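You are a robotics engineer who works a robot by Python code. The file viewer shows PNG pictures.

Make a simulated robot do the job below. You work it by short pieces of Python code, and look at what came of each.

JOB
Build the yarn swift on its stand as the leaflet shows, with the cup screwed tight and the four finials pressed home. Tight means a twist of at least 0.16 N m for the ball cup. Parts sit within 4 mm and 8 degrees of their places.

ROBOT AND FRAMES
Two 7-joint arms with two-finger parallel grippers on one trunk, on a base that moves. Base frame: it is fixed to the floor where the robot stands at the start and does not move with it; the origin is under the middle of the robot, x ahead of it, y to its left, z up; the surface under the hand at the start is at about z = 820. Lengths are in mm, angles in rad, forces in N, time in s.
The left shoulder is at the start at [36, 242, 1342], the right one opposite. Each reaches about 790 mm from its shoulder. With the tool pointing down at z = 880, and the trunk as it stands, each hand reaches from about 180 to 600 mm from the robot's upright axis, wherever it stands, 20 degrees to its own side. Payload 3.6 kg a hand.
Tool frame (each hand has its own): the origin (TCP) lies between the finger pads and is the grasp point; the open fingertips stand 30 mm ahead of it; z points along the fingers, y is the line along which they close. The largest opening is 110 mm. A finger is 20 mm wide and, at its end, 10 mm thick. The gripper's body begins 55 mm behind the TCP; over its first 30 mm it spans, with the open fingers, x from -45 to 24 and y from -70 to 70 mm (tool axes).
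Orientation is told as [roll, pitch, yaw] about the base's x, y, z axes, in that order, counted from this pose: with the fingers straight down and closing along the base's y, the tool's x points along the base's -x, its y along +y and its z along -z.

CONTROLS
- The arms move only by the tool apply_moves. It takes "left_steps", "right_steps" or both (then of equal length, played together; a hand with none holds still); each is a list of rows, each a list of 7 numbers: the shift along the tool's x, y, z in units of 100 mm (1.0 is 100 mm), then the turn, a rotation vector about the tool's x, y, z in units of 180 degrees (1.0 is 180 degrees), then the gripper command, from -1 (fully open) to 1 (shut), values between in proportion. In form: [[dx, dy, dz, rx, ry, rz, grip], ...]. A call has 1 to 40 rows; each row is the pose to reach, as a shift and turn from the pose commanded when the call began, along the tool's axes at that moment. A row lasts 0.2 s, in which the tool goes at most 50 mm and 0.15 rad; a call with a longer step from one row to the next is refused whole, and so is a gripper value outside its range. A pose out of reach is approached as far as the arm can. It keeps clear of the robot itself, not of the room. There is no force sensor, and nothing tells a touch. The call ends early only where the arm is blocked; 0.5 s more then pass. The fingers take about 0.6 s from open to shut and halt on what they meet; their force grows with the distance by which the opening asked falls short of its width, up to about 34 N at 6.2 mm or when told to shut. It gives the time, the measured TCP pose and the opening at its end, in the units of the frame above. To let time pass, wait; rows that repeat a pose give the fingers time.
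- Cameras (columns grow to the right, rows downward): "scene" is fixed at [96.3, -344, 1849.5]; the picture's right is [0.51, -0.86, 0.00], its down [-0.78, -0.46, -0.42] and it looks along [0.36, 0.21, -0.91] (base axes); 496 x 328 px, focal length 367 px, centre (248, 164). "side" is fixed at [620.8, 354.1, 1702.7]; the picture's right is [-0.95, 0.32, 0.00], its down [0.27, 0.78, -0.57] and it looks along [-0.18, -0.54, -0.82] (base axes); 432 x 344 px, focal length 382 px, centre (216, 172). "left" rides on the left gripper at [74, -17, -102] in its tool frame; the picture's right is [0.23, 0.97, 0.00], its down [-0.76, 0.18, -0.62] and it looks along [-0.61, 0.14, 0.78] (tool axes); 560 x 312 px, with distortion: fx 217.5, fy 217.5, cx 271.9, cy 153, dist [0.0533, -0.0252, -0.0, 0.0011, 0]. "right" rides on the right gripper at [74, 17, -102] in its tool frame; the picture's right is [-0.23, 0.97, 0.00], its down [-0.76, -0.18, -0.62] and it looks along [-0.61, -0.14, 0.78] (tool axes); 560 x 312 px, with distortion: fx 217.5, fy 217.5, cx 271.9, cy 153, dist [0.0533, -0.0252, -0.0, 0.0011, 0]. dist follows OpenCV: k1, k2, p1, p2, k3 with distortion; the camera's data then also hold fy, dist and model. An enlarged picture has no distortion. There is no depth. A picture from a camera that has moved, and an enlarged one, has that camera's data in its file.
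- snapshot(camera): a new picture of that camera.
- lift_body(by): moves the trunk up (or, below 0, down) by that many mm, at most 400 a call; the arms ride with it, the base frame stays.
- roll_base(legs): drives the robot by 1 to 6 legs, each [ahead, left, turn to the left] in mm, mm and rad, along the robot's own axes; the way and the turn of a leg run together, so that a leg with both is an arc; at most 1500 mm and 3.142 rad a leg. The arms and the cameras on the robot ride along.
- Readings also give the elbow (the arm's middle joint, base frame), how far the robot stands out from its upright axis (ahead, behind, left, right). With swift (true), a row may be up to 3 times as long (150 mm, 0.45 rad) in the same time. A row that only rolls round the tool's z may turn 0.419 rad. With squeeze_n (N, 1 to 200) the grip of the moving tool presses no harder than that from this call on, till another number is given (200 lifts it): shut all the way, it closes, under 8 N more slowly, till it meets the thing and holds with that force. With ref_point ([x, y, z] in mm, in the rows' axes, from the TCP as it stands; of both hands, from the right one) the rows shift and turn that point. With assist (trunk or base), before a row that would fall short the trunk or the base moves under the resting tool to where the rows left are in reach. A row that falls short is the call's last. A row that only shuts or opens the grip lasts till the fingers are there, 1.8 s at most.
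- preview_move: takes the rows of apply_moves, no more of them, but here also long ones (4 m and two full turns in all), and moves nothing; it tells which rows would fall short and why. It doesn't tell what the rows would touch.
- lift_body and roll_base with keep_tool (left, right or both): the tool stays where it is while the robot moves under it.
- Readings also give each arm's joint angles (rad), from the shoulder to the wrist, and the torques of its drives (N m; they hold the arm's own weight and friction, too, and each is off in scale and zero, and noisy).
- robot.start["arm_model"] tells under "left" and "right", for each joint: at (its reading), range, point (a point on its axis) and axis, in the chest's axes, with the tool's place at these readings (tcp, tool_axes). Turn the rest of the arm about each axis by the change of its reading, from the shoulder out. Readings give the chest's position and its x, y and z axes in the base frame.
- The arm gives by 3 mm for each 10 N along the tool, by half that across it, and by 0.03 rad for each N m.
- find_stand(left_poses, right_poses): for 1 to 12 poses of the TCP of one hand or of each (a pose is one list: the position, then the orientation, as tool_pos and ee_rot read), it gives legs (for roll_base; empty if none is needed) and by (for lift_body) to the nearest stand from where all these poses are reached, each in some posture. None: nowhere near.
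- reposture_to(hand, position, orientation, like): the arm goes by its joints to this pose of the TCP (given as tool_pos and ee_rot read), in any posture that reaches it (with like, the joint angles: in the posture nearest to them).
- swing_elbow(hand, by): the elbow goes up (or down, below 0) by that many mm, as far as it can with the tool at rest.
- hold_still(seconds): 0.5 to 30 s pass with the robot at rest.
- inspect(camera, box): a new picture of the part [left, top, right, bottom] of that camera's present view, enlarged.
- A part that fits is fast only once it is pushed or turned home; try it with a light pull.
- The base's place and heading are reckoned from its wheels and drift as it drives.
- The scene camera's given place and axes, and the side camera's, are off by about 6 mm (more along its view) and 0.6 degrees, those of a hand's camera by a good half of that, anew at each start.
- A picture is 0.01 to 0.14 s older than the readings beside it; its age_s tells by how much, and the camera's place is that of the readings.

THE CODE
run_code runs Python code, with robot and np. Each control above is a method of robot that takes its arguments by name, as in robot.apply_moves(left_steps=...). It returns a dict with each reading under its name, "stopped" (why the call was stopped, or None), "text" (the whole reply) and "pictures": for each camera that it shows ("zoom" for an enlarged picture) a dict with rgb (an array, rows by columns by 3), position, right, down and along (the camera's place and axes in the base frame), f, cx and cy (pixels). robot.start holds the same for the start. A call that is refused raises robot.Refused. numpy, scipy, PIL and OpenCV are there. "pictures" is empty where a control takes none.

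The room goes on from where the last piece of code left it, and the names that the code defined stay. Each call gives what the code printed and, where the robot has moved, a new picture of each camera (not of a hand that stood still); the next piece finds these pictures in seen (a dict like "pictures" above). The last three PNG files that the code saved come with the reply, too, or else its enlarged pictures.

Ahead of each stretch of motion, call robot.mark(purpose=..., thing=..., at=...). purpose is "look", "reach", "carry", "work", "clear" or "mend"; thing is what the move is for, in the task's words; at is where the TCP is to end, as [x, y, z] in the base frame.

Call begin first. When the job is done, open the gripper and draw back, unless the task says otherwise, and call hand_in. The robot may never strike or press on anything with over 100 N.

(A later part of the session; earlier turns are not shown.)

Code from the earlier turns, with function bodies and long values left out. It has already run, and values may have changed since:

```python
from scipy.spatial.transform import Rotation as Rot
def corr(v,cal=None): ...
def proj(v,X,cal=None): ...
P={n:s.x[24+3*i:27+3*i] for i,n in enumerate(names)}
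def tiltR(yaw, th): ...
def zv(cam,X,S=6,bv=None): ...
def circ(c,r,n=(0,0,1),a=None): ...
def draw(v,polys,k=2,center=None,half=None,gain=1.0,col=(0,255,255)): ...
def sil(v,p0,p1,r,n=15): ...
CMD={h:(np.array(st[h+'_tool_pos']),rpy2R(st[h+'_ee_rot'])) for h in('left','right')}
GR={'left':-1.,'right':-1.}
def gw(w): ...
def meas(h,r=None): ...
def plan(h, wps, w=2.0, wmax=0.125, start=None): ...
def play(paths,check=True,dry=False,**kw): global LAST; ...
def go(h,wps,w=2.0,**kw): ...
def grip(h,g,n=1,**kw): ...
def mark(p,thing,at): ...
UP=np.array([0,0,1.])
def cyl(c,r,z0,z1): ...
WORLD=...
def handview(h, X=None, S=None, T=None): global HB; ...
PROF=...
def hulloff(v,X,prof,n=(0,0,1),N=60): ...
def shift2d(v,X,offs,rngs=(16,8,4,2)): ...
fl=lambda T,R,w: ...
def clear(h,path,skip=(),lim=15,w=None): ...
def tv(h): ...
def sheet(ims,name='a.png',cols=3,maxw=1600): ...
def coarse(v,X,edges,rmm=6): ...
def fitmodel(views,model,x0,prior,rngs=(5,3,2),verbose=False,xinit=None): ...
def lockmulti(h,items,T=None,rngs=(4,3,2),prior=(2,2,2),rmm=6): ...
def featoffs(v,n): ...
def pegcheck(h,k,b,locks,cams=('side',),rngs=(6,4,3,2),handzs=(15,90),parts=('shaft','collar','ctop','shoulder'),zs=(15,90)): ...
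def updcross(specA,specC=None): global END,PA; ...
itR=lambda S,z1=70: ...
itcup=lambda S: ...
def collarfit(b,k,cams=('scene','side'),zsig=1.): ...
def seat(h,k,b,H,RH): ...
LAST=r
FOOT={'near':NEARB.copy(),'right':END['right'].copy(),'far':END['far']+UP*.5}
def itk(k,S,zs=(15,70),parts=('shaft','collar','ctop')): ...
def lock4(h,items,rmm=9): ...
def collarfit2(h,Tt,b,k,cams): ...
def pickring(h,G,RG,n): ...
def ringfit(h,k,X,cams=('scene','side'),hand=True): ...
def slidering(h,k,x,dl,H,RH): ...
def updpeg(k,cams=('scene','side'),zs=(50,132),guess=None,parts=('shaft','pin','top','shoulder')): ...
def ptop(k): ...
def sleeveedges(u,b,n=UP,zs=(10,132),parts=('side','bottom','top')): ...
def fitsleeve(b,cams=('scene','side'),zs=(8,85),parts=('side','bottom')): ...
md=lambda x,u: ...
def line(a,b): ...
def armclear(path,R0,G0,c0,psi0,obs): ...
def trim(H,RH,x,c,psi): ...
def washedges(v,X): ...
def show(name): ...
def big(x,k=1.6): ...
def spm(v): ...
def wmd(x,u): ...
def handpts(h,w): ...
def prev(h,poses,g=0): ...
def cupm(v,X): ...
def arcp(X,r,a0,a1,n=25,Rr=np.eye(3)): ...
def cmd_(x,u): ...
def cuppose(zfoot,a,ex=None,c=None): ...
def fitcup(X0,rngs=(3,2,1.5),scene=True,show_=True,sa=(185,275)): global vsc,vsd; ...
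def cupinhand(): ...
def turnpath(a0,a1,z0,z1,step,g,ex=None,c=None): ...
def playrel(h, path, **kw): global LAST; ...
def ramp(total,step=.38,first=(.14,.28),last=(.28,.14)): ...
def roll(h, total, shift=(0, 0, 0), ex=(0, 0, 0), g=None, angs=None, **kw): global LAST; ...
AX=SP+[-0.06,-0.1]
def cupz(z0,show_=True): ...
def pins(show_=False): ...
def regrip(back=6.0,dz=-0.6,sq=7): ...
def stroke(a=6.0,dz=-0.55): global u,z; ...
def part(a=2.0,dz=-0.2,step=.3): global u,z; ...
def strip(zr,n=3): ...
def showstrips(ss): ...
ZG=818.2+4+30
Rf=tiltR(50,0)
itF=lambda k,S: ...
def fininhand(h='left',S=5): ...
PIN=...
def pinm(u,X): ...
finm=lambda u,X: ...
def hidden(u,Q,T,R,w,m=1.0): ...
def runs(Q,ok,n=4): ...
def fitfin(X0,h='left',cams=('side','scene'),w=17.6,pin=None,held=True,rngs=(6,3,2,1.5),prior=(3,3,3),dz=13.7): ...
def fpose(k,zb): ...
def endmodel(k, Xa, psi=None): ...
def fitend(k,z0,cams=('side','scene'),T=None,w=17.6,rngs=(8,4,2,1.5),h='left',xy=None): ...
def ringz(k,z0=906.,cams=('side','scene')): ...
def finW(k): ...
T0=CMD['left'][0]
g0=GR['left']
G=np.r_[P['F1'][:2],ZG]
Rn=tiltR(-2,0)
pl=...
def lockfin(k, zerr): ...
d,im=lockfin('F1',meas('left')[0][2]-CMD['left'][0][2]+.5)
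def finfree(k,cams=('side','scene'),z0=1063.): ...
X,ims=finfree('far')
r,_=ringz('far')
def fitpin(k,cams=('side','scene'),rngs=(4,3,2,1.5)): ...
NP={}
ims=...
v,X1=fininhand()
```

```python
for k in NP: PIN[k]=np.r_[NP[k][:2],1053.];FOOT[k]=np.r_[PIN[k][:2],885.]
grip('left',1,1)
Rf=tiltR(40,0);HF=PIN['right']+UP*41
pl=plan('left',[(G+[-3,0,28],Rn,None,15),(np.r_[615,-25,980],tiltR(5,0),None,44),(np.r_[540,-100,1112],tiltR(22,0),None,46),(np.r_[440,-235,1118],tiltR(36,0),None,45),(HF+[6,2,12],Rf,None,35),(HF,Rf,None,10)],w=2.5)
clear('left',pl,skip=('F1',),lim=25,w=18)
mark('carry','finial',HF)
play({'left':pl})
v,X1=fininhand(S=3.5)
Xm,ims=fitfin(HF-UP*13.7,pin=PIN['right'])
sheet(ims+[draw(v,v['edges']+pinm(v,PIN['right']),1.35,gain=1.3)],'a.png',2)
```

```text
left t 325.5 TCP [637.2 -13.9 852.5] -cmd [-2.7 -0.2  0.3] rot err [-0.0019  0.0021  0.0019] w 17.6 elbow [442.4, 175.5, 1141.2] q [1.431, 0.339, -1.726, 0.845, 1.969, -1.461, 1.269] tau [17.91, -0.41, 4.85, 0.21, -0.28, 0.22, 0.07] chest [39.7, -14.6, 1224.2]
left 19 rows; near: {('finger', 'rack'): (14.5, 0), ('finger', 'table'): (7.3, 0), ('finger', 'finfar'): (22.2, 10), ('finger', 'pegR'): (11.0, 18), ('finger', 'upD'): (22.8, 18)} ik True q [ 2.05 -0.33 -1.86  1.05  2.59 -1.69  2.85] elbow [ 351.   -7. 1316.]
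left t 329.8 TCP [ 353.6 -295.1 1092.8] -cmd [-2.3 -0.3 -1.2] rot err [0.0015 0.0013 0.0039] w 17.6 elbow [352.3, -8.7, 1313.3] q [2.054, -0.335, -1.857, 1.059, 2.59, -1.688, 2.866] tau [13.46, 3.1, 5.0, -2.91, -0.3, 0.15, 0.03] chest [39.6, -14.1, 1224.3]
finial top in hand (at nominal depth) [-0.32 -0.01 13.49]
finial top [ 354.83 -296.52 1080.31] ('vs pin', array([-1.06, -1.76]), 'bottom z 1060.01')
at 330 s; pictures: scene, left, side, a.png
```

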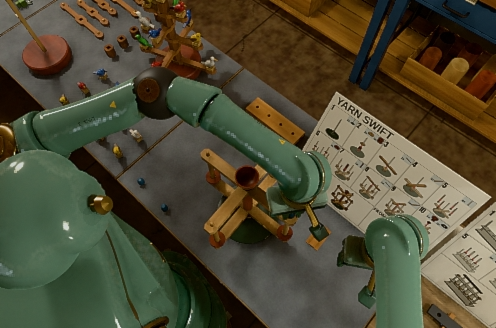

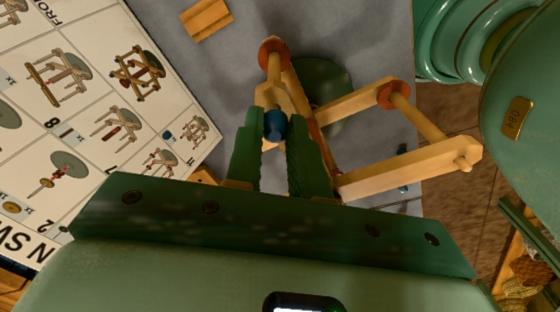

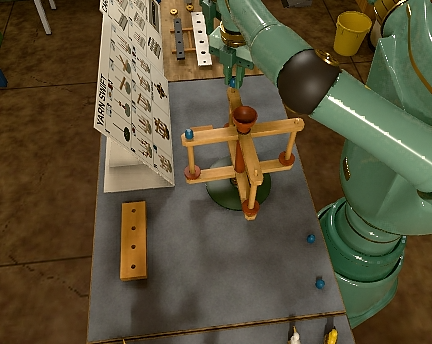

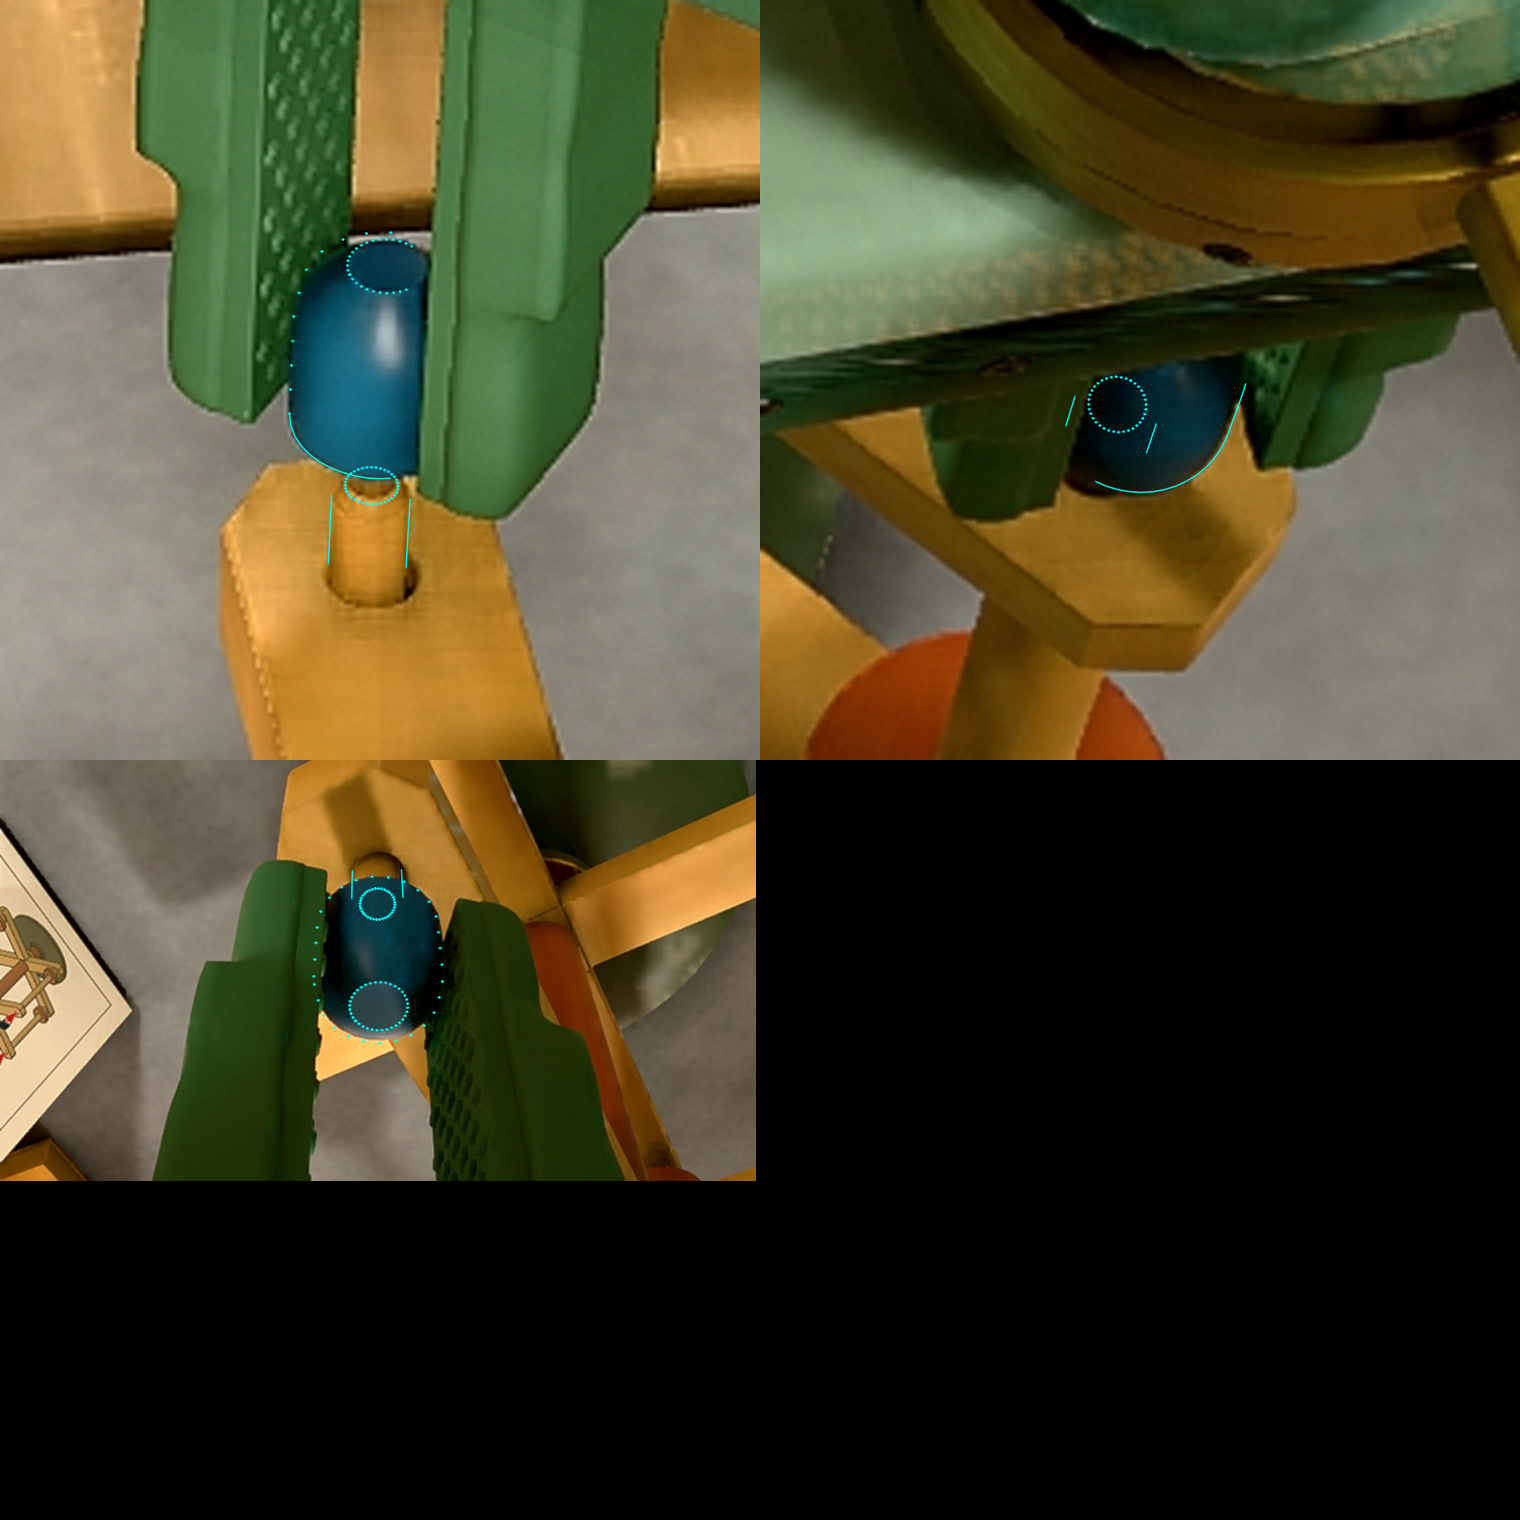

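```python
def seat(k,Xm,cams=('side','scene'),rc=('side','scene')):
    R=CMD['left'][1];CMD['left']=(np.array(Xm)+UP*13.7,R);e0=meas('left')[0][2]-CMD['left'][0][2]
    mark('carry','finial',fpose(k,1047.5))
    go('left',[(fpose(k,1056),R,None,4),(fpose(k,1047.5),R,None,3.5)],w=1)
    X,ims=fitfin(np.r_[PIN[k][:2],1047.8+20.3],pin=PIN[k],cams=cams);v,X1=fininhand()
    lag=meas('left')[0][2]-CMD['left'][0][2]-e0;print('lag',lag)
    if lag>2 or X[2]-20.3>1049.8: sheet(ims,'a.png',2);print('NOT ON');return False
    mark('work','finial',fpose(k,1036))
    go('left',[(fpose(k,1031),R,None,4)],w=1)
    X,ims=fitfin(np.r_[PIN[k][:2],1036.5+20.3],pin=PIN[k],cams=cams);v,X1=fininhand()
    r,i2=ringz(k,X[2]-157.4,rc);print('finial-ring %.2f'%(X[2]-r[2]),'force ~%.0f N'%((X[2]-20.3-1031)*3.3))
    sheet(ims+i2,'a.png',2);return True
seat('right',np.r_[PIN['right'][:2]+[-.95,-1.65],Xm[2]])
```

```text
left t 331.2 TCP [ 354.1 -294.8 1081.5] -cmd [-1.8 -0.   0. ] rot err [ 0.0028 -0.0002  0.0039] w 17.6 elbow [351.5, -6.1, 1308.8] q [2.033, -0.326, -1.871, 1.08, 2.559, -1.658, 2.862] tau [13.48, 3.71, 5.08, -2.35, -0.38, 0.3, 0.1] chest [39.5, -14.1, 1224.3]
finial top [ 356.26 -295.19 1067.49] ('vs pin', array([ 0.37, -0.43]), 'bottom z 1047.19')
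finial top in hand (at nominal depth) [-0.31 -0.07 13.5 ]
lag 1.2116423622373986
left t 332.6 TCP [ 353.2 -293.5 1068.6] -cmd [-2.7  1.3  3.6] rot err [-0.0013  0.0015  0.0039] w 17.6 elbow [353.2, -6.7, 1303.8] q [2.011, -0.326, -1.88, 1.086, 2.532, -1.632, 2.857] tau [9.4, 2.14, 2.14, -0.42, -0.41, 0.1, 0.09] chest [39.1, -14.3, 1224.6]
finial top [ 355.95 -295.23 1056.15] ('vs pin', array([ 0.06, -0.46]), 'bottom z 1035.85')
finial top in hand (at nominal depth) [-0.37  0.   13.46]
ring right [ 354.92 -295.07  899.01]
finial-ring 157.14 force ~16 N
at 333 s; pictures: scene, left, side, a.png
```

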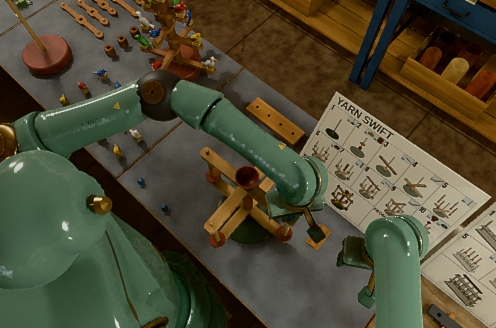

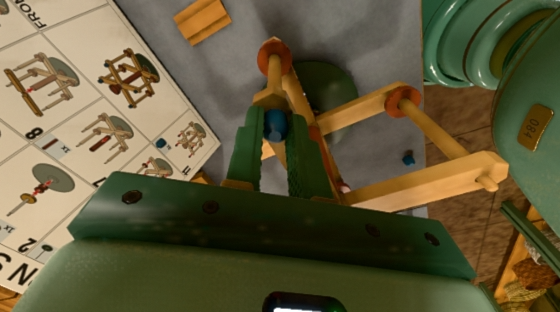

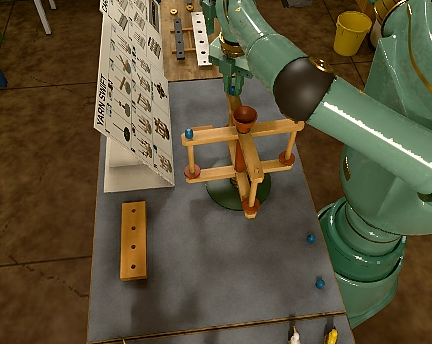

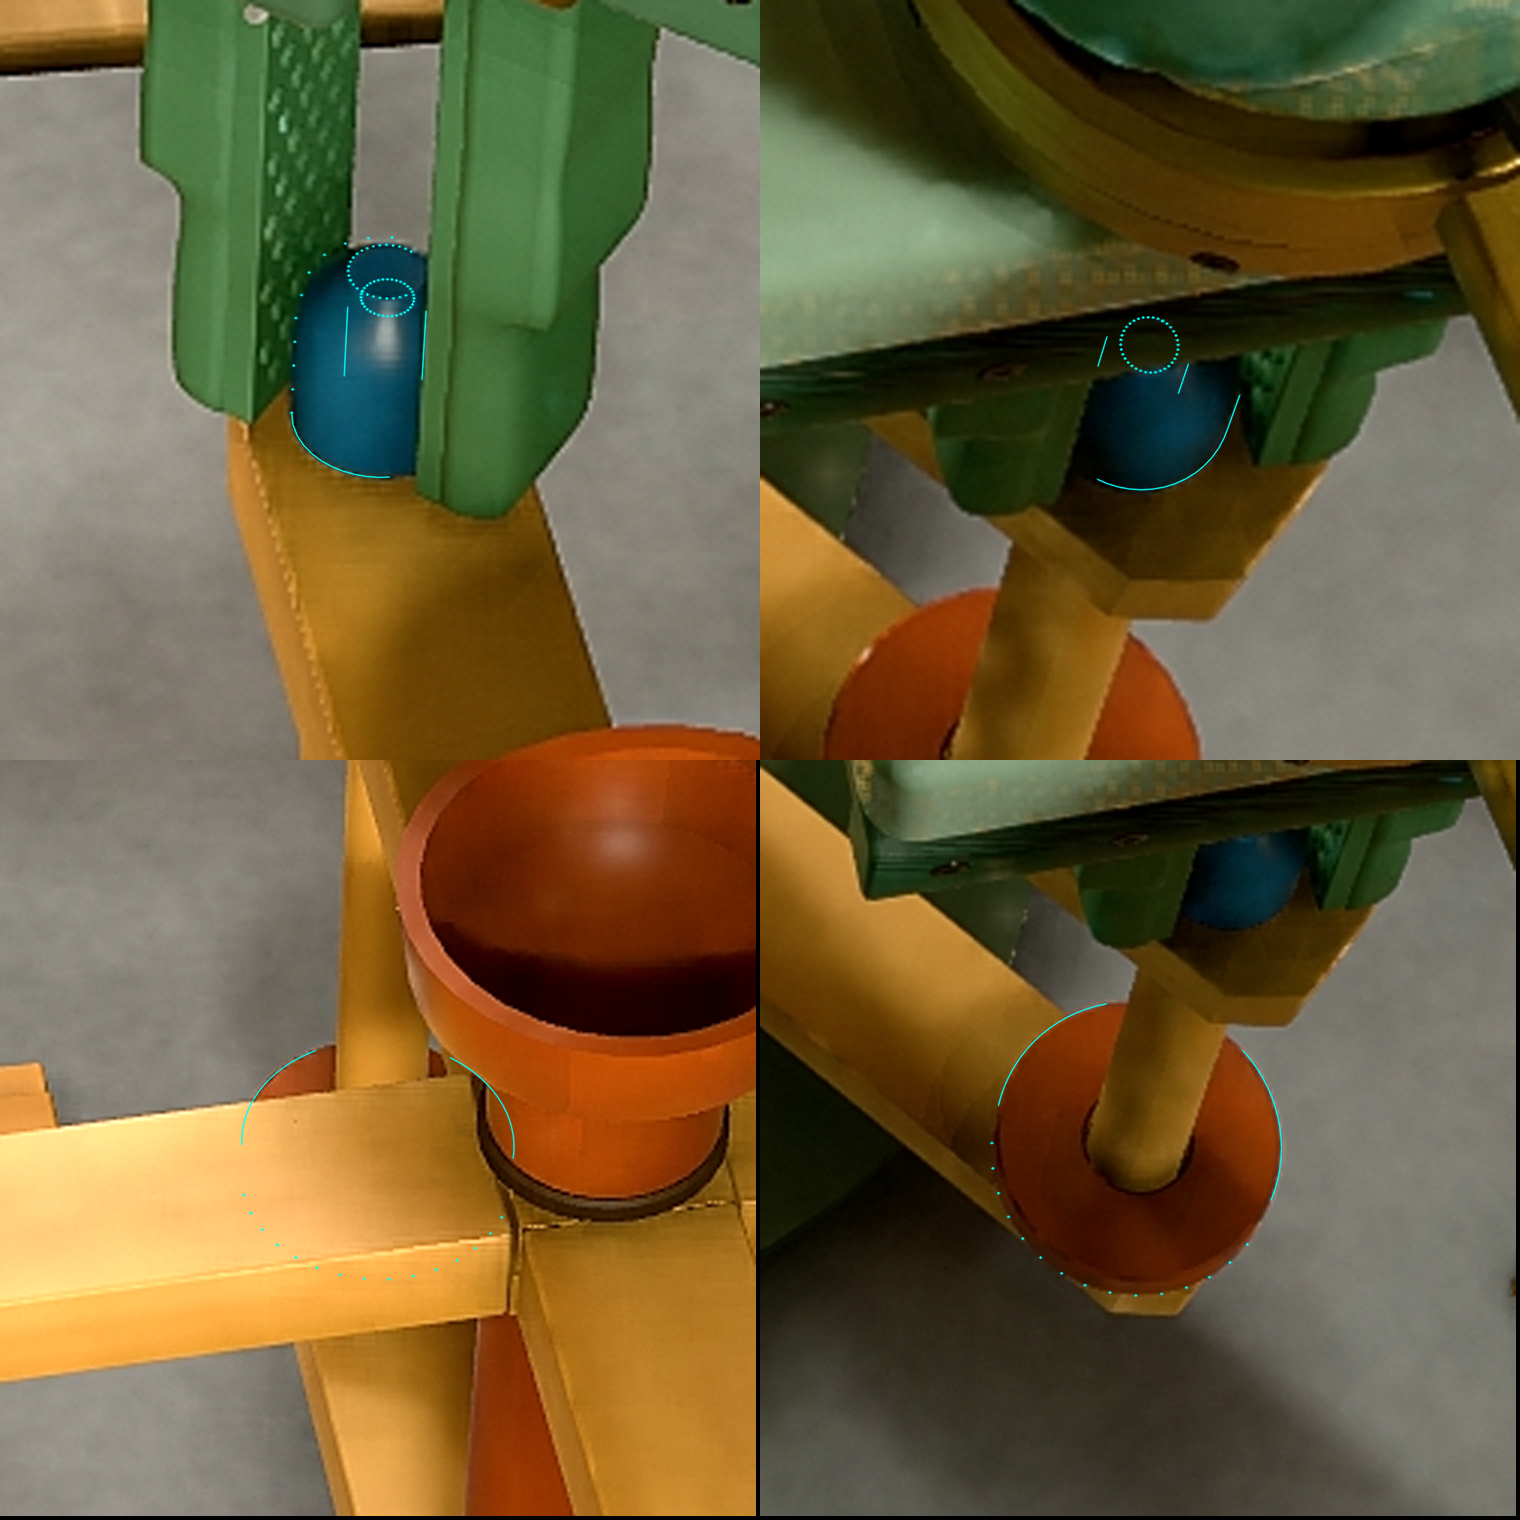

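```python
def easeoff(k):
    R=CMD['left'][1]
    mark('clear','finial',fpose(k,1042.3))
    go('left',[(fpose(k,1042.3),R,None,5)],w=1)
    grip('left',gw(34),1)
easeoff('right');finW('right');WORLD.pop('F1',None)
before={h:meas(h) for h in('left','right')}
mark('clear','finial',CMD['left'][0]+UP*90)
r=robot.lift_body(by=90);LAST=r;print(r['text'])
for h in('left','right'):
    T,R=meas(h);print(h,T-before[h][0],Rot.from_matrix(R@before[h][1].T).as_rotvec())
    CMD[h]=(CMD[h][0]+T-before[h][0],CMD[h][1])
```

```text
left t 333.6 TCP [ 354.3 -295.  1075.8] -cmd [-1.6 -0.2 -0.5] rot err [ 0.0028 -0.0002  0.0039] w 17.6 elbow [355.7, -5.5, 1307.0] q [2.023, -0.328, -1.874, 1.079, 2.548, -1.651, 2.861] tau [13.84, 2.75, 5.23, -2.94, -0.26, 0.22, 0.06] chest [39.7, -15.2, 1224.5]
left t 334.2 TCP [ 354.3 -294.7 1075.3] -cmd [-1.6  0.1 -1. ] rot err [0.0043 0.001  0.0039] w 33.5 elbow [355.7, -5.5, 1307.0] q [2.021, -0.328, -1.874, 1.082, 2.548, -1.651, 2.862] tau [13.45, 3.62, 5.39, -2.57, -0.3, 0.25, 0.06] chest [39.7, -15.2, 1224.5]
clock: 335.9
left_tool_pos: [353.4, -294.3, 1165.6]
left_ee_rot: [0.004, -0.002, 0.702]
left_grip_width: 33.5
left_joint angles: [1.861, -0.337, -1.756, 0.962, 2.461, -1.796, 2.878]
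left_joint torques: [14.87, 2.39, 5.68, -1.38, -0.21, 0.14, 0.11]
left_elbow: [335.7, -3.4, 1370.1]
right_tool_pos: [328.0, -470.2, 1177.5]
right_ee_rot: [-0.002, -0.004, 0.35]
right_grip_width: 72.3
right_joint angles: [1.923, 1.0, -1.785, 1.703, 2.351, -1.925, 0.609]
right_joint torques: [14.73, -1.52, 6.48, -0.76, 0.32, -0.14, 0.06]
right_elbow: [46.4, -537.1, 1358.5]
trunk travel left (down, up): [-426.0, 338.0]
robot x, y, heading: [-0.7, -1.3, -0.35]
stands out: [524.0, 300.0, 309.0, 560.0]
chest position: [20.8, -7.5, 1311.3]
chest axes: [[0.9373, -0.3433, -0.0597], [0.344, 0.939, 0.0003], [0.0559, -0.0208, 0.9982]]
left [-0.9  0.4 90.3] [0. 0. 0.]
right [ 1.6  0.1 88.3] [ 0.00486628 -0.00461728  0.00400299]
at 336 s; pictures: scene, right, left, side
```

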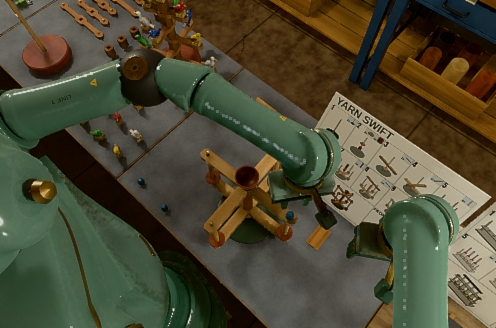

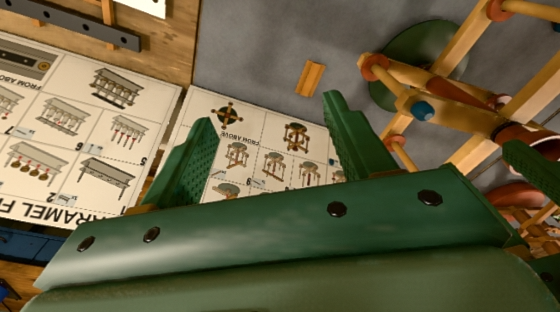

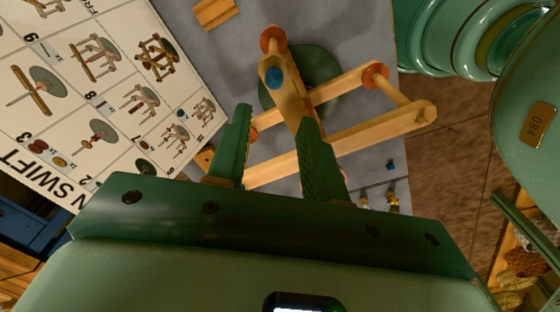

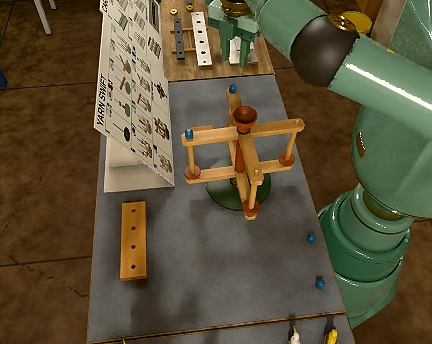

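```python
for k in('near','left'):
    X,_=fitpin(k);PIN[k]=np.r_[X[:2],1053.];FOOT[k]=np.r_[X[:2],885.]
X,ims=finfree('right');r_,_=ringz('right');print(X[2]-r_[2])
T0,R0=CMD['left']
G3=np.r_[P['F3'][:2],ZG];G4=np.r_[P['F4'][:2],ZG]
def toF3(a): 
    Rn=tiltR(a,0);return [(np.r_[325,-140,1150],tiltR((40+a)/2,0),None,46),(np.r_[295,0,1100],Rn,None,46),(np.r_[275,40,980],Rn,None,45),(G3+UP*55,Rn,None,35),(G3+UP*28,Rn,None,18)]
def F3near(a,b):
    Rn=tiltR(a,0);Rp=tiltR(b,0);HF=PIN['near']+UP*41
    return [(G3+UP*28,Rn,None,15),(np.r_[272,25,980],Rn,None,44),(np.r_[272,-50,1100],tiltR((a+b)/2,0),None,45),(HF+[2,12,14],Rp,None,35),(HF,Rp,None,10)]
for a,b in[(20,20),(0,20),(-20,20),(-40,10),(-110,-126)]:
    w1=toF3(a)+[(G3,tiltR(a,0),None,11)];w2=F3near(a,b)
    pl=plan('left',w1+w2)
    print(a,b);clear('left',pl[:len(plan('left',w1))-2],skip=('F3',),lim=20);clear('left',pl,skip=('F3','pegN'),lim=20);play({'left':pl},dry=True)
```

```text
pin near [ 251.48 -151.51 1053.01] [0.02 0.68 0.01]
pin left [ 394.58  -47.79 1053.31] [-0.6   0.15  0.31]
finial right [ 355.79 -294.47 1062.58]
ring right [ 356.68 -294.19  902.26]
160.31525089698584
20 20
left 16 rows; near: {('finger', 'table'): (14.8, 15)} ik False q [ 0.96  0.66 -1.87  2.15  1.19 -1.6   2.86] elbow [ 369.  302. 1140.]
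left 30 rows; near: {('finger', 'table'): (11.3, 16)} ik False q [ 2.06 -0.07 -1.99  1.94  2.19 -1.2   2.87] elbow [ 374.   68. 1428.]
30 rows: left hand would fall short: row 10, 11, 12, 13, 14, 21, 22, 23, 24, 25, 26, 27, 28, 29, 30 (row 10: joint 7 at its end (1 is at the shoulder); short by 12.0 mm and 0.0 rad; another posture of the arm reaches the last pose; with assist the robot looks for a place from which the rows are in reach)
0 20
left 16 rows; near: {('finger', 'table'): (14.8, 15)} ik True q [ 1.14  0.6  -2.07  2.15  1.18 -1.46  2.58] elbow [ 394.  278. 1169.]
left 30 rows; near: {('finger', 'table'): (11.3, 16)} ik True q [ 1.91 -0.02 -1.88  1.94  2.13 -1.4   2.98] elbow [ 394.   78. 1388.]
30 rows: left hand would fall short: row 22, 23, 24, 25, 26, 27, 28, 29, 30 (row 22: the arm would meet the robot's body; short by 15.0 mm and 0.017 rad; another posture of the arm reaches the last pose; with assist the robot looks for a place from which the rows are in reach)
-20 20
left 18 rows; near: {('finger', 'table'): (12.9, 17)} ik True q [ 1.03  0.63 -1.96  2.14  1.18 -1.54  2.19] elbow [ 380.  292. 1151.]
left 32 rows; near: {('finger', 'table'): (12.1, 18)} ik True q [ 1.91 -0.02 -1.88  1.94  2.13 -1.4   2.98] elbow [ 394.   78. 1388.]
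32 rows: left hand would fall short: row 24, 25, 26, 27, 28, 29, 30, 31, 32 (row 24: the arm would meet the robot's body; short by 23.0 mm and 0.035 rad; another posture of the arm reaches the last pose; with assist the robot looks for a place from which the rows are in reach)
-40 10
left 21 rows; near: {('finger', 'table'): (12.4, 20)} ik True q [ 0.94  0.66 -1.85  2.14  1.19 -1.61  1.8 ] elbow [ 366.  304. 1136.]
left 36 rows; near: {('finger', 'table'): (12.4, 20)} ik True q [ 1.69  0.03 -1.7   1.94  2.1  -1.71  2.95] elbow [ 409.   88. 1325.]
36 rows: left hand would fall short: row 27, 28, 29, 30, 31, 32, 33, 34, 35, 36 (row 27: the arm would meet the robot's body; short by 10.0 mm and 0.017 rad; another posture of the arm reaches the last pose; with assist the robot looks for a place from which the rows are in reach)
-110 -126
left 30 rows; near: {('finger', 'table'): (16.2, 29)} ik True q [ 0.55  0.68 -1.4   2.15  1.2  -1.89  0.44] elbow [ 301.  333. 1083.]
left 44 rows; near: {('finger', 'table'): (11.2, 30)} ik True q [ 1.27  0.02 -1.37  1.94  2.2  -2.39  0.9 ] elbow [ 391.   90. 1206.]
44 rows: every row is in reach
at 336 s; pictures: scene, side, 1981_zoom.png, 1983_zoom.png, 1985_zoom.png
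```

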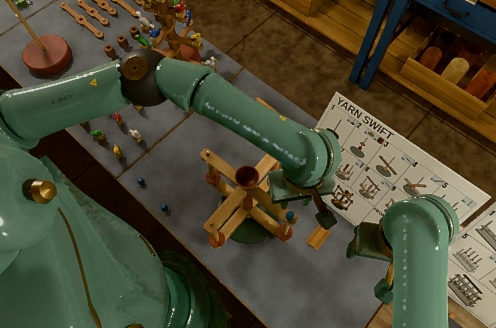

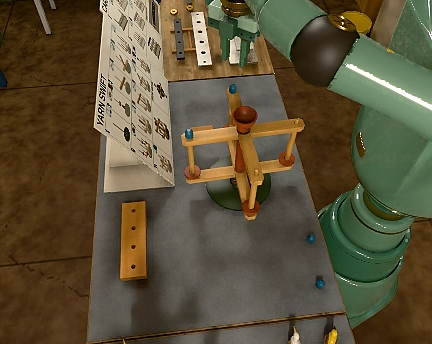

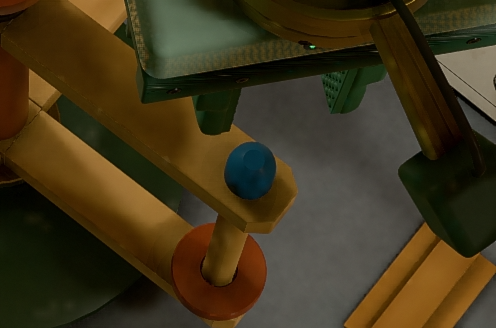

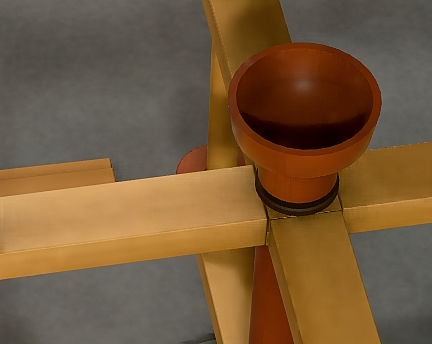

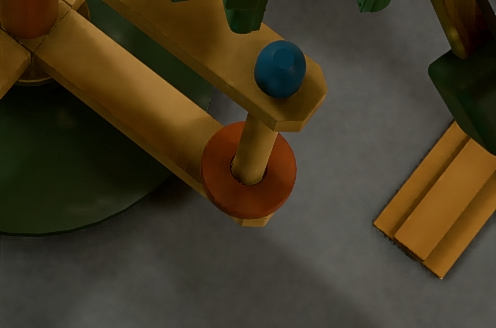

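```python
def toF3(a): 
    Rn=tiltR(a,0);return [(np.r_[340,-150,1150],tiltR(40+(a-40)*.33,0),None,46),(np.r_[310,-10,1105],tiltR(40+(a-40)*.66,0),None,46),(np.r_[280,40,980],tiltR(a+8,0),None,45),(G3+UP*55,Rn,None,35),(G3+UP*28,Rn,None,18)]
def F4leg(b,c,e):
    Rp=tiltR(b,0);Rn=tiltR(c,0);Rl=tiltR(e,0);T=fpose('near',1042.3);HF=PIN['left']+UP*41
    return [(T,Rp,None,10),(T+UP*32,Rp,gw(34),15),(np.r_[280,-30,1095],Rn,None,45),(np.r_[305,110,970],Rn,None,45),(G4+UP*55,Rn,None,35),(G4,Rn,None,18)],[(G4+UP*28,Rn,None,15),(np.r_[335,105,980],Rn,None,44),(np.r_[380,20,1100],Rl,None,45),(HF+[-2,8,14],Rl,None,35),(HF,Rl,None,10)]
for a,b,c,e in[(-60,-95,-85,-90)]:
    w1=toF3(a)+[(G3,tiltR(a,0),None,11)];w2=F3near(a,b);w3,w4=F4leg(b,c,e)
    pl=plan('left',w1+w2,wmax=.14)
    clear('left',pl,skip=('F3','pegN'),lim=25);play({'left':pl},dry=True)
    pl=plan('left',w1+w2+w3+w4,wmax=.14)
    clear('left',pl,skip=('F3','F4','pegN','pegL','upB','upD'),lim=25);play({'left':pl},dry=True)
```

```text
left 32 rows; near: {('finger', 'cup'): (24.0, 5), ('finger', 'table'): (11.3, 18), ('finger', 'upB'): (22.8, 31)} ik True q [ 1.5   0.04 -1.55  1.94  2.11 -2.    1.25] elbow [ 408.   91. 1270.]
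32 rows: every row is in reach
left 60 rows; near: {('finger', 'cup'): (24.0, 5), ('finger', 'table'): (11.4, 18)} ik True q [ 1.47  0.52 -1.48  1.98  2.12 -2.01  0.9 ] elbow [ 432.  239. 1268.]
60 rows: every row is in reach
at 336 s; pictures: scene, side
```

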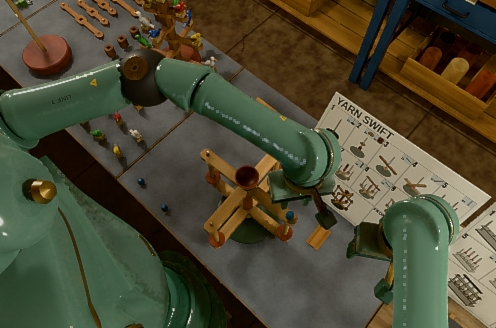

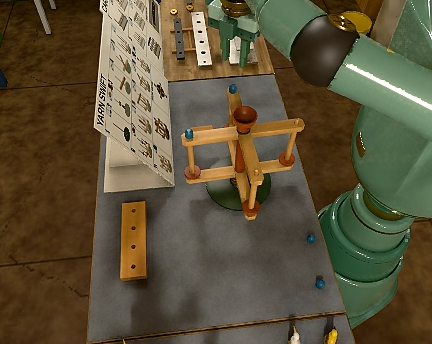

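```python
Rn=tiltR(-60,0)
pl=plan('left',toF3(-60),wmax=.14)
mark('reach','finial',G3+UP*28)
play({'left':pl})
d,im=lockfin('F3',meas('left')[0][2]-CMD['left'][0][2]+.5)
u=zv('scene',P['F3'],6);u2=zv('side',P['F3'],6)
sheet([im]+[draw(w_,fl(*CMD['left'],34)+finm(w_,P['F3']),2,gain=1.5) for w_ in(u,u2)],'a.png',2)
```

```text
left t 339.8 TCP [264.4  47.6 879.8] -cmd [ 0.5  0.7 -0.4] rot err [0.0071 0.0018 0.0012] w 33.5 elbow [378.5, 301.5, 1153.4] q [1.011, 0.663, -1.885, 2.199, 1.237, -1.628, 1.503] tau [8.14, 0.96, 4.23, 4.96, -0.35, 0.27, 0.1] chest [20.5, -8.1, 1311.8]
tool shift [1.63 1.13 0.1 ]
at 340 s; pictures: scene, left, side, a.png
```

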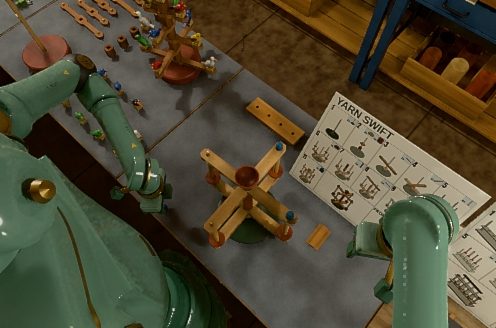

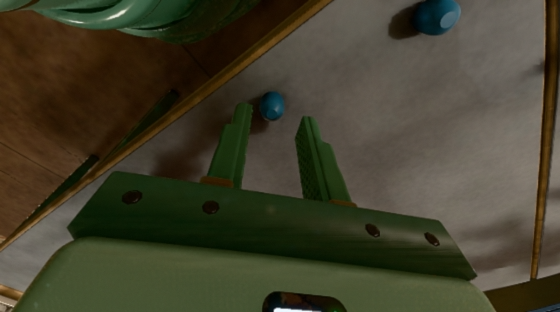

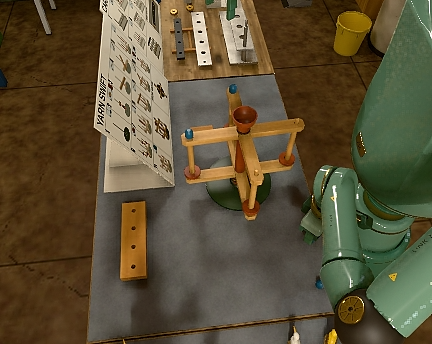

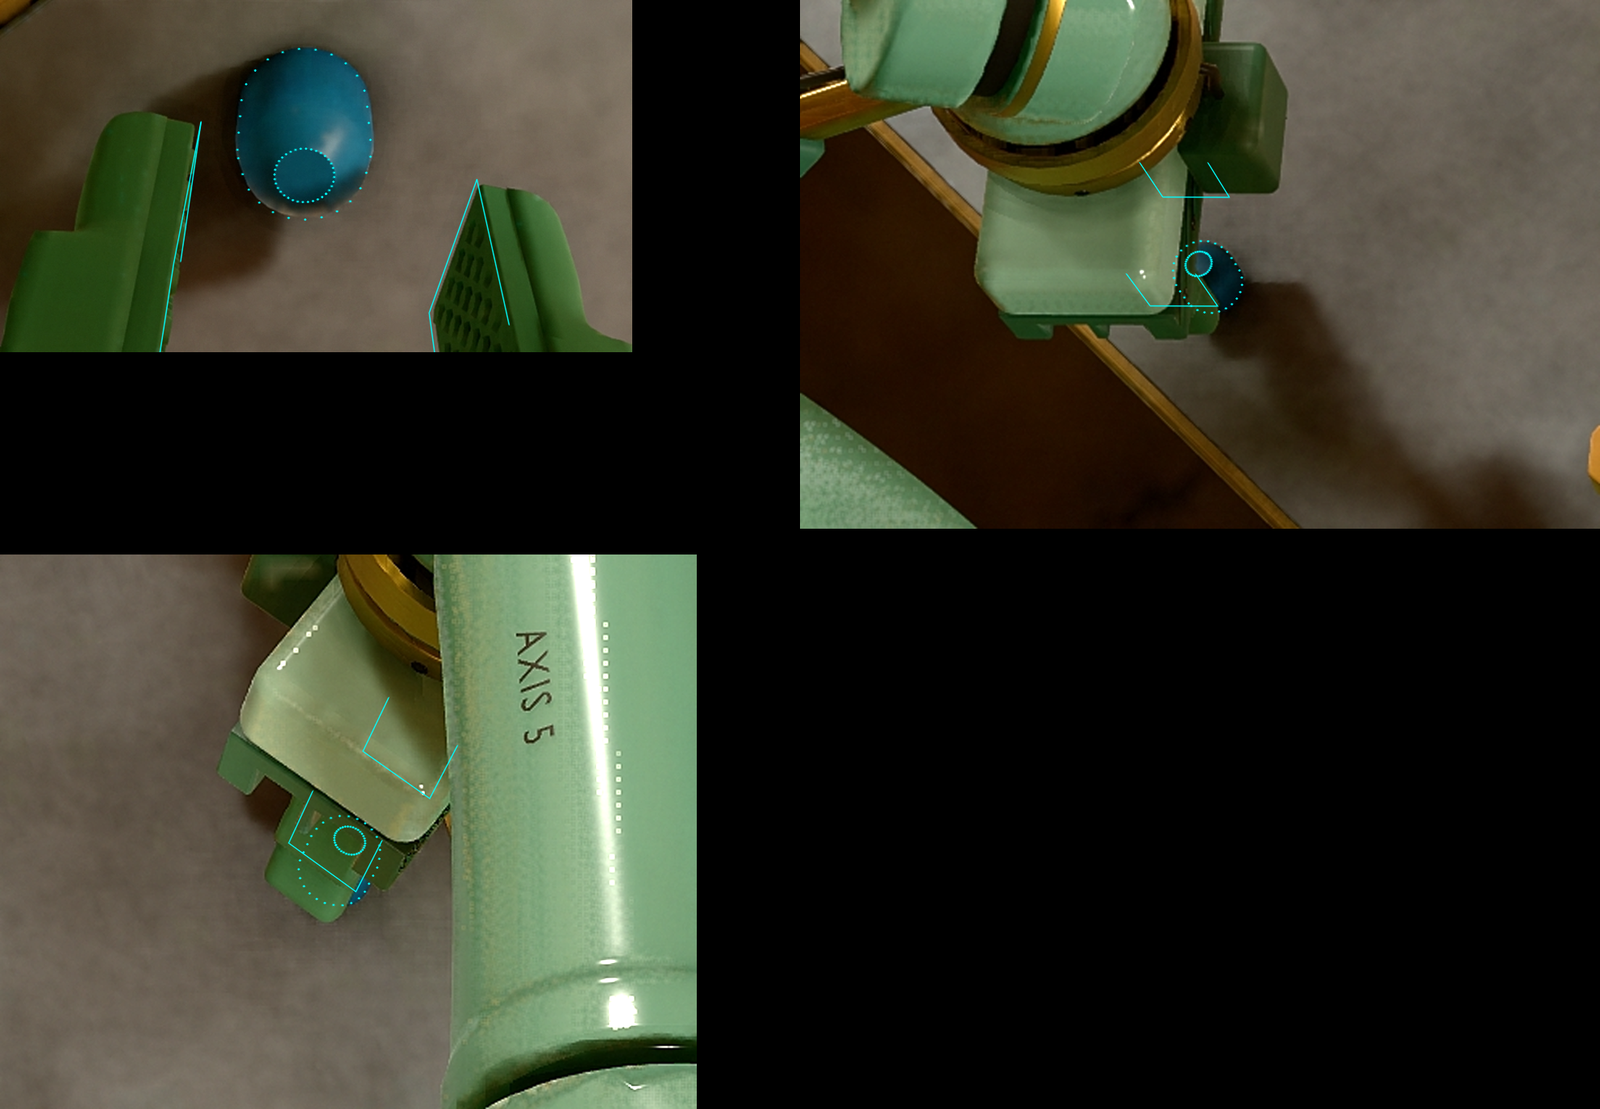

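```python
def pick(G,d):
    R=CMD['left'][1];CMD['left']=(CMD['left'][0]+d+R@[0,.2,0],R)
    mark('reach','finial',G)
    go('left',[(G,R,gw(29),11)],w=1.5)
    v,X1=fininhand();e=(X1-G)@R
    if abs(e[0])>2.2 or abs(e[1]-.3)>2: sheet([draw(v,v['edges'],1.4,gain=1.5)],'a.png',1);raise RuntimeError('off centre')
    grip('left',1,1)
    assert 16.5<LAST['left_grip_width']<18.6
pick(G3,d)
pl=plan('left',F3near(-60,-95),w=2.5,wmax=.14);HF=pl[-1][0]
clear('left',pl,skip=('F3',),lim=20,w=18)
mark('carry','finial',HF)
play({'left':pl})
v,X1=fininhand(S=3.5)
Xm,ims=fitfin(HF-UP*13.7,pin=PIN['near'])
sheet(ims+[draw(v,v['edges']+pinm(v,PIN['near']),1.35,gain=1.3)],'a.png',2)
```

```text
left t 341.4 TCP [261.6  48.3 850.6] -cmd [-2.3  1.4 -1.6] rot err [0.0012 0.0019 0.0042] w 29.4 elbow [368.8, 299.1, 1134.4] q [0.951, 0.646, -1.894, 2.117, 1.155, -1.564, 1.456] tau [8.4, 1.1, 4.12, 5.0, -0.24, 0.14, 0.09] chest [20.6, -8.2, 1311.8]
finial top in hand (at nominal depth) [-1.36  0.37 12.74]
left t 342.0 TCP [262.   48.1 850.3] -cmd [-1.9  1.2 -1.9] rot err [0.0012 0.0019 0.0042] w 18.1 elbow [368.8, 299.1, 1134.4] q [0.951, 0.644, -1.894, 2.115, 1.157, -1.562, 1.454] tau [7.85, 0.24, 4.07, 4.87, -0.28, 0.19, 0.09] chest [20.5, -8.2, 1311.7]
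left 15 rows; near: {('finger', 'table'): (7.2, 0), ('finger', 'pegN'): (11.1, 14)} ik True q [ 1.52  0.05 -1.57  1.94  2.11 -1.96  1.23] elbow [ 409.   91. 1277.]
left t 345.3 TCP [ 250.8 -152.6 1092.6] -cmd [-0.7 -1.1 -1.4] rot err [ 0.0049 -0.0014  0.0001] w 18.1 elbow [406.7, 87.1, 1279.6] q [1.527, 0.037, -1.581, 1.937, 2.108, -1.953, 1.229] tau [11.9, -1.17, 6.96, 1.26, -0.38, 0.28, 0.1] chest [20.5, -8.3, 1312.1]
finial top in hand (at nominal depth) [-1.57  0.35 12.6 ]
finial top [ 251.48 -151.51 1080.3 ] ('vs pin', array([-0.,  0.]), 'bottom z 1060.00')
at 345 s; pictures: scene, left, side, a.png
```

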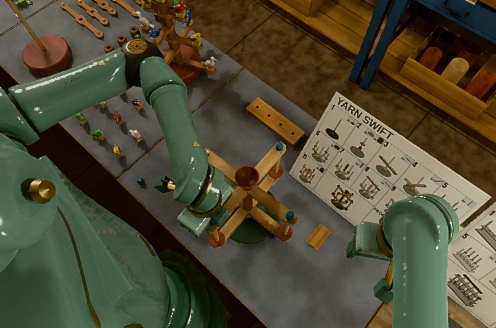

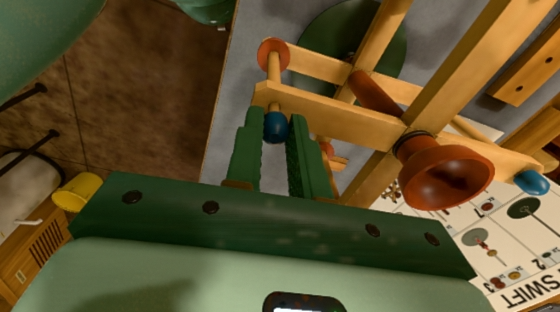

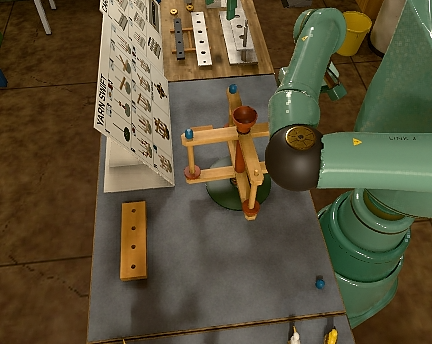

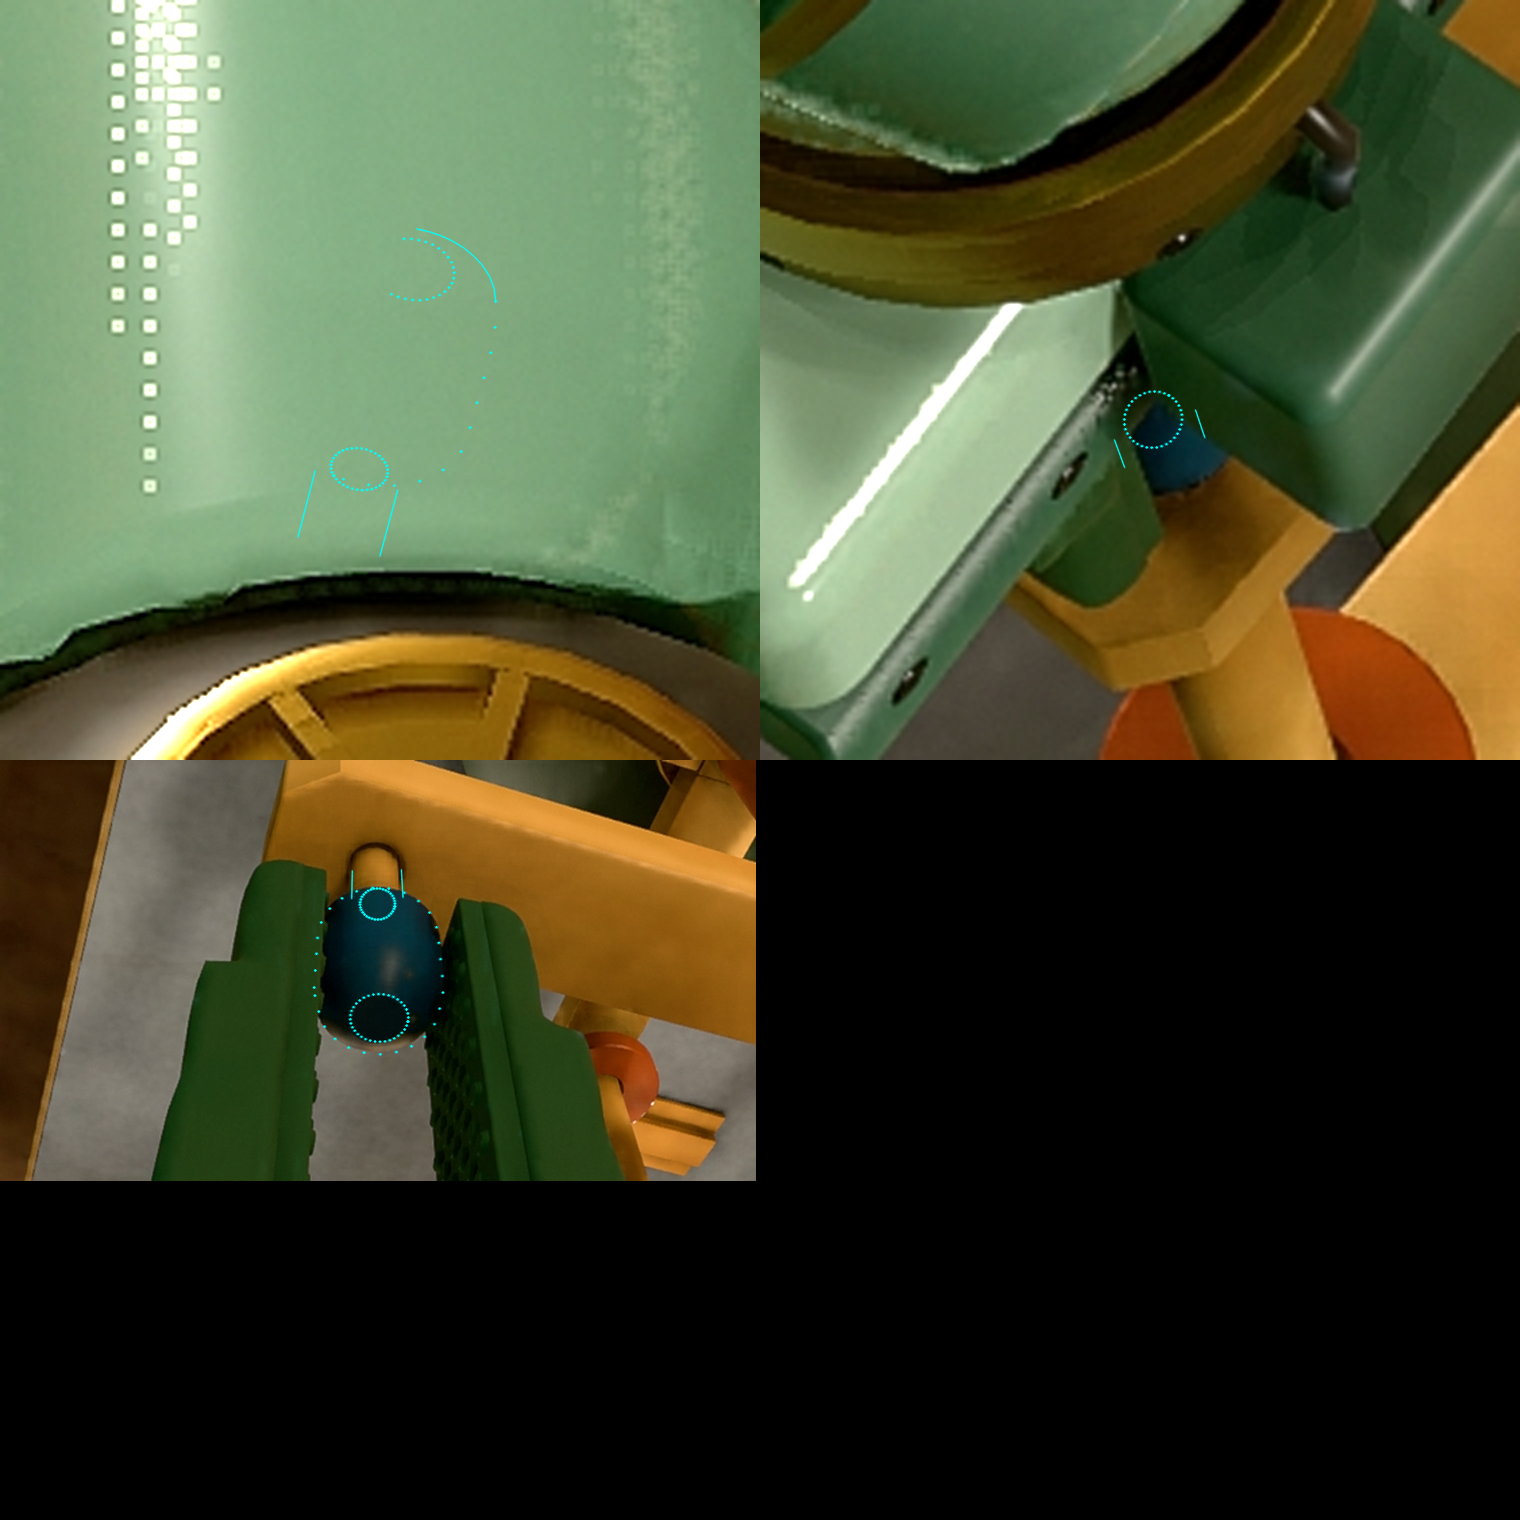

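```python
def pinbase(u,X):
    C=corr(u)[0];a=np.degrees(np.arctan2(C[1]-X[1],C[0]-X[0]))
    return [arcp(X-UP*12.3,4.0,a-80,a+80,16)]
def handfit(k,ztop,items,zprior=1.):
    T,R=tv('left');X=PIN[k]
    vp=handview('left',X-UP*8,6,T=(T,R));vp['rk']=2
    C=corr(vp)[0];a=np.degrees(np.arctan2(C[1]-X[1],C[0]-X[0]))
    vp['edges']=[arcp(X-UP*12.2,4.0,a-85,a+85,22)]+sil(vp,X-UP*12,X-UP*8,4,5)
    s=coarse(vp,X-UP*12,vp['edges'],5);Y=shift2d(vp,X-UP*12+s,[e-(X-UP*12) for e in vp['edges']],(3,2,1.5))
    ims=[draw(vp,[e-(X-UP*12)+Y for e in vp['edges']],3,center=Y,half=110,gain=1.3)]
    # finial's lower edge and top, in the same camera
    Xf=T+R@[-1,.3,ztop];vf=handview('left',Xf-UP*8,5,T=(T,R));vf['rk']=2
    o=hulloff(vf,Xf,PROF['finial']);uv=proj(vf,Xf+o);low=uv[:,1]<np.percentile(uv[:,1],30)
    E=[o[low][np.argsort(uv[low,0])],circ(Xf,3.9)-Xf];Yf=shift2d(vf,Xf,E,(8,4,2,1.5));Yf=C+(Yf-C)*(Xf[2]-C[2])/(Yf[2]-C[2])
    ims.append(draw(vf,[Yf+e for e in E],2,center=Yf-UP*8,half=165,gain=1.6))
    out={}
    for dz in(-1,0,1):
        Yp=C+(Y-C)*((X[2]-12-dz)-C[2])/(Y[2]-C[2]);out[dz]=(Yf-Yp)[:2];print('tool dz',dz,'finial-pin',out[dz].round(2),'bottom z %.1f'%(Yf[2]+dz-20.3))
    if items: d,vs=lockmulti('left',items+[(X-UP*12,6,lambda v:vp['edges'])],T=(T,R),rmm=5);ims+=[draw(v,v['edges'],1.2,gain=1.4) for v in vs[:2]]
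    return out,Yf,ims
Xcup=np.r_[AX,1089.15];FF=np.array([498.25,-189.9,1062.7])
items=[(Xcup,3,lambda v:[circ(Xcup,28),circ(Xcup,25)]),(np.r_[FOOT['near'][:2],905.],6,lambda v:[np.r_[FOOT['near'][:2],905.]+hulloff(v,np.r_[FOOT['near'][:2],905.],PROF['ring'])])]
out,Yf,ims=handfit('near',12.0,items)
u=zv('scene',PIN['near'],6)
cand=np.r_[PIN['near'][:2]+out[0],Yf[2]]
ims.append(draw(u,[cand+hulloff(u,cand,PROF['finial'])],8,center=cand-UP*15,half=42,gain=1.8))
sheet(ims,'a.png',3)
```

```text
tool dz -1 finial-pin [ 0.29 -1.46] bottom z 1060.7
tool dz 0 finial-pin [ 0.21 -0.96] bottom z 1061.7
tool dz 1 finial-pin [ 0.13 -0.47] bottom z 1062.7
  tool shift [0.27 0.53 0.58] raw [[-0.6, -0.5, -0.4], [0.4, -0.3, 0.1], [-0.3, -0.4, 0.2]]
at 345 s; pictures: a.png
```

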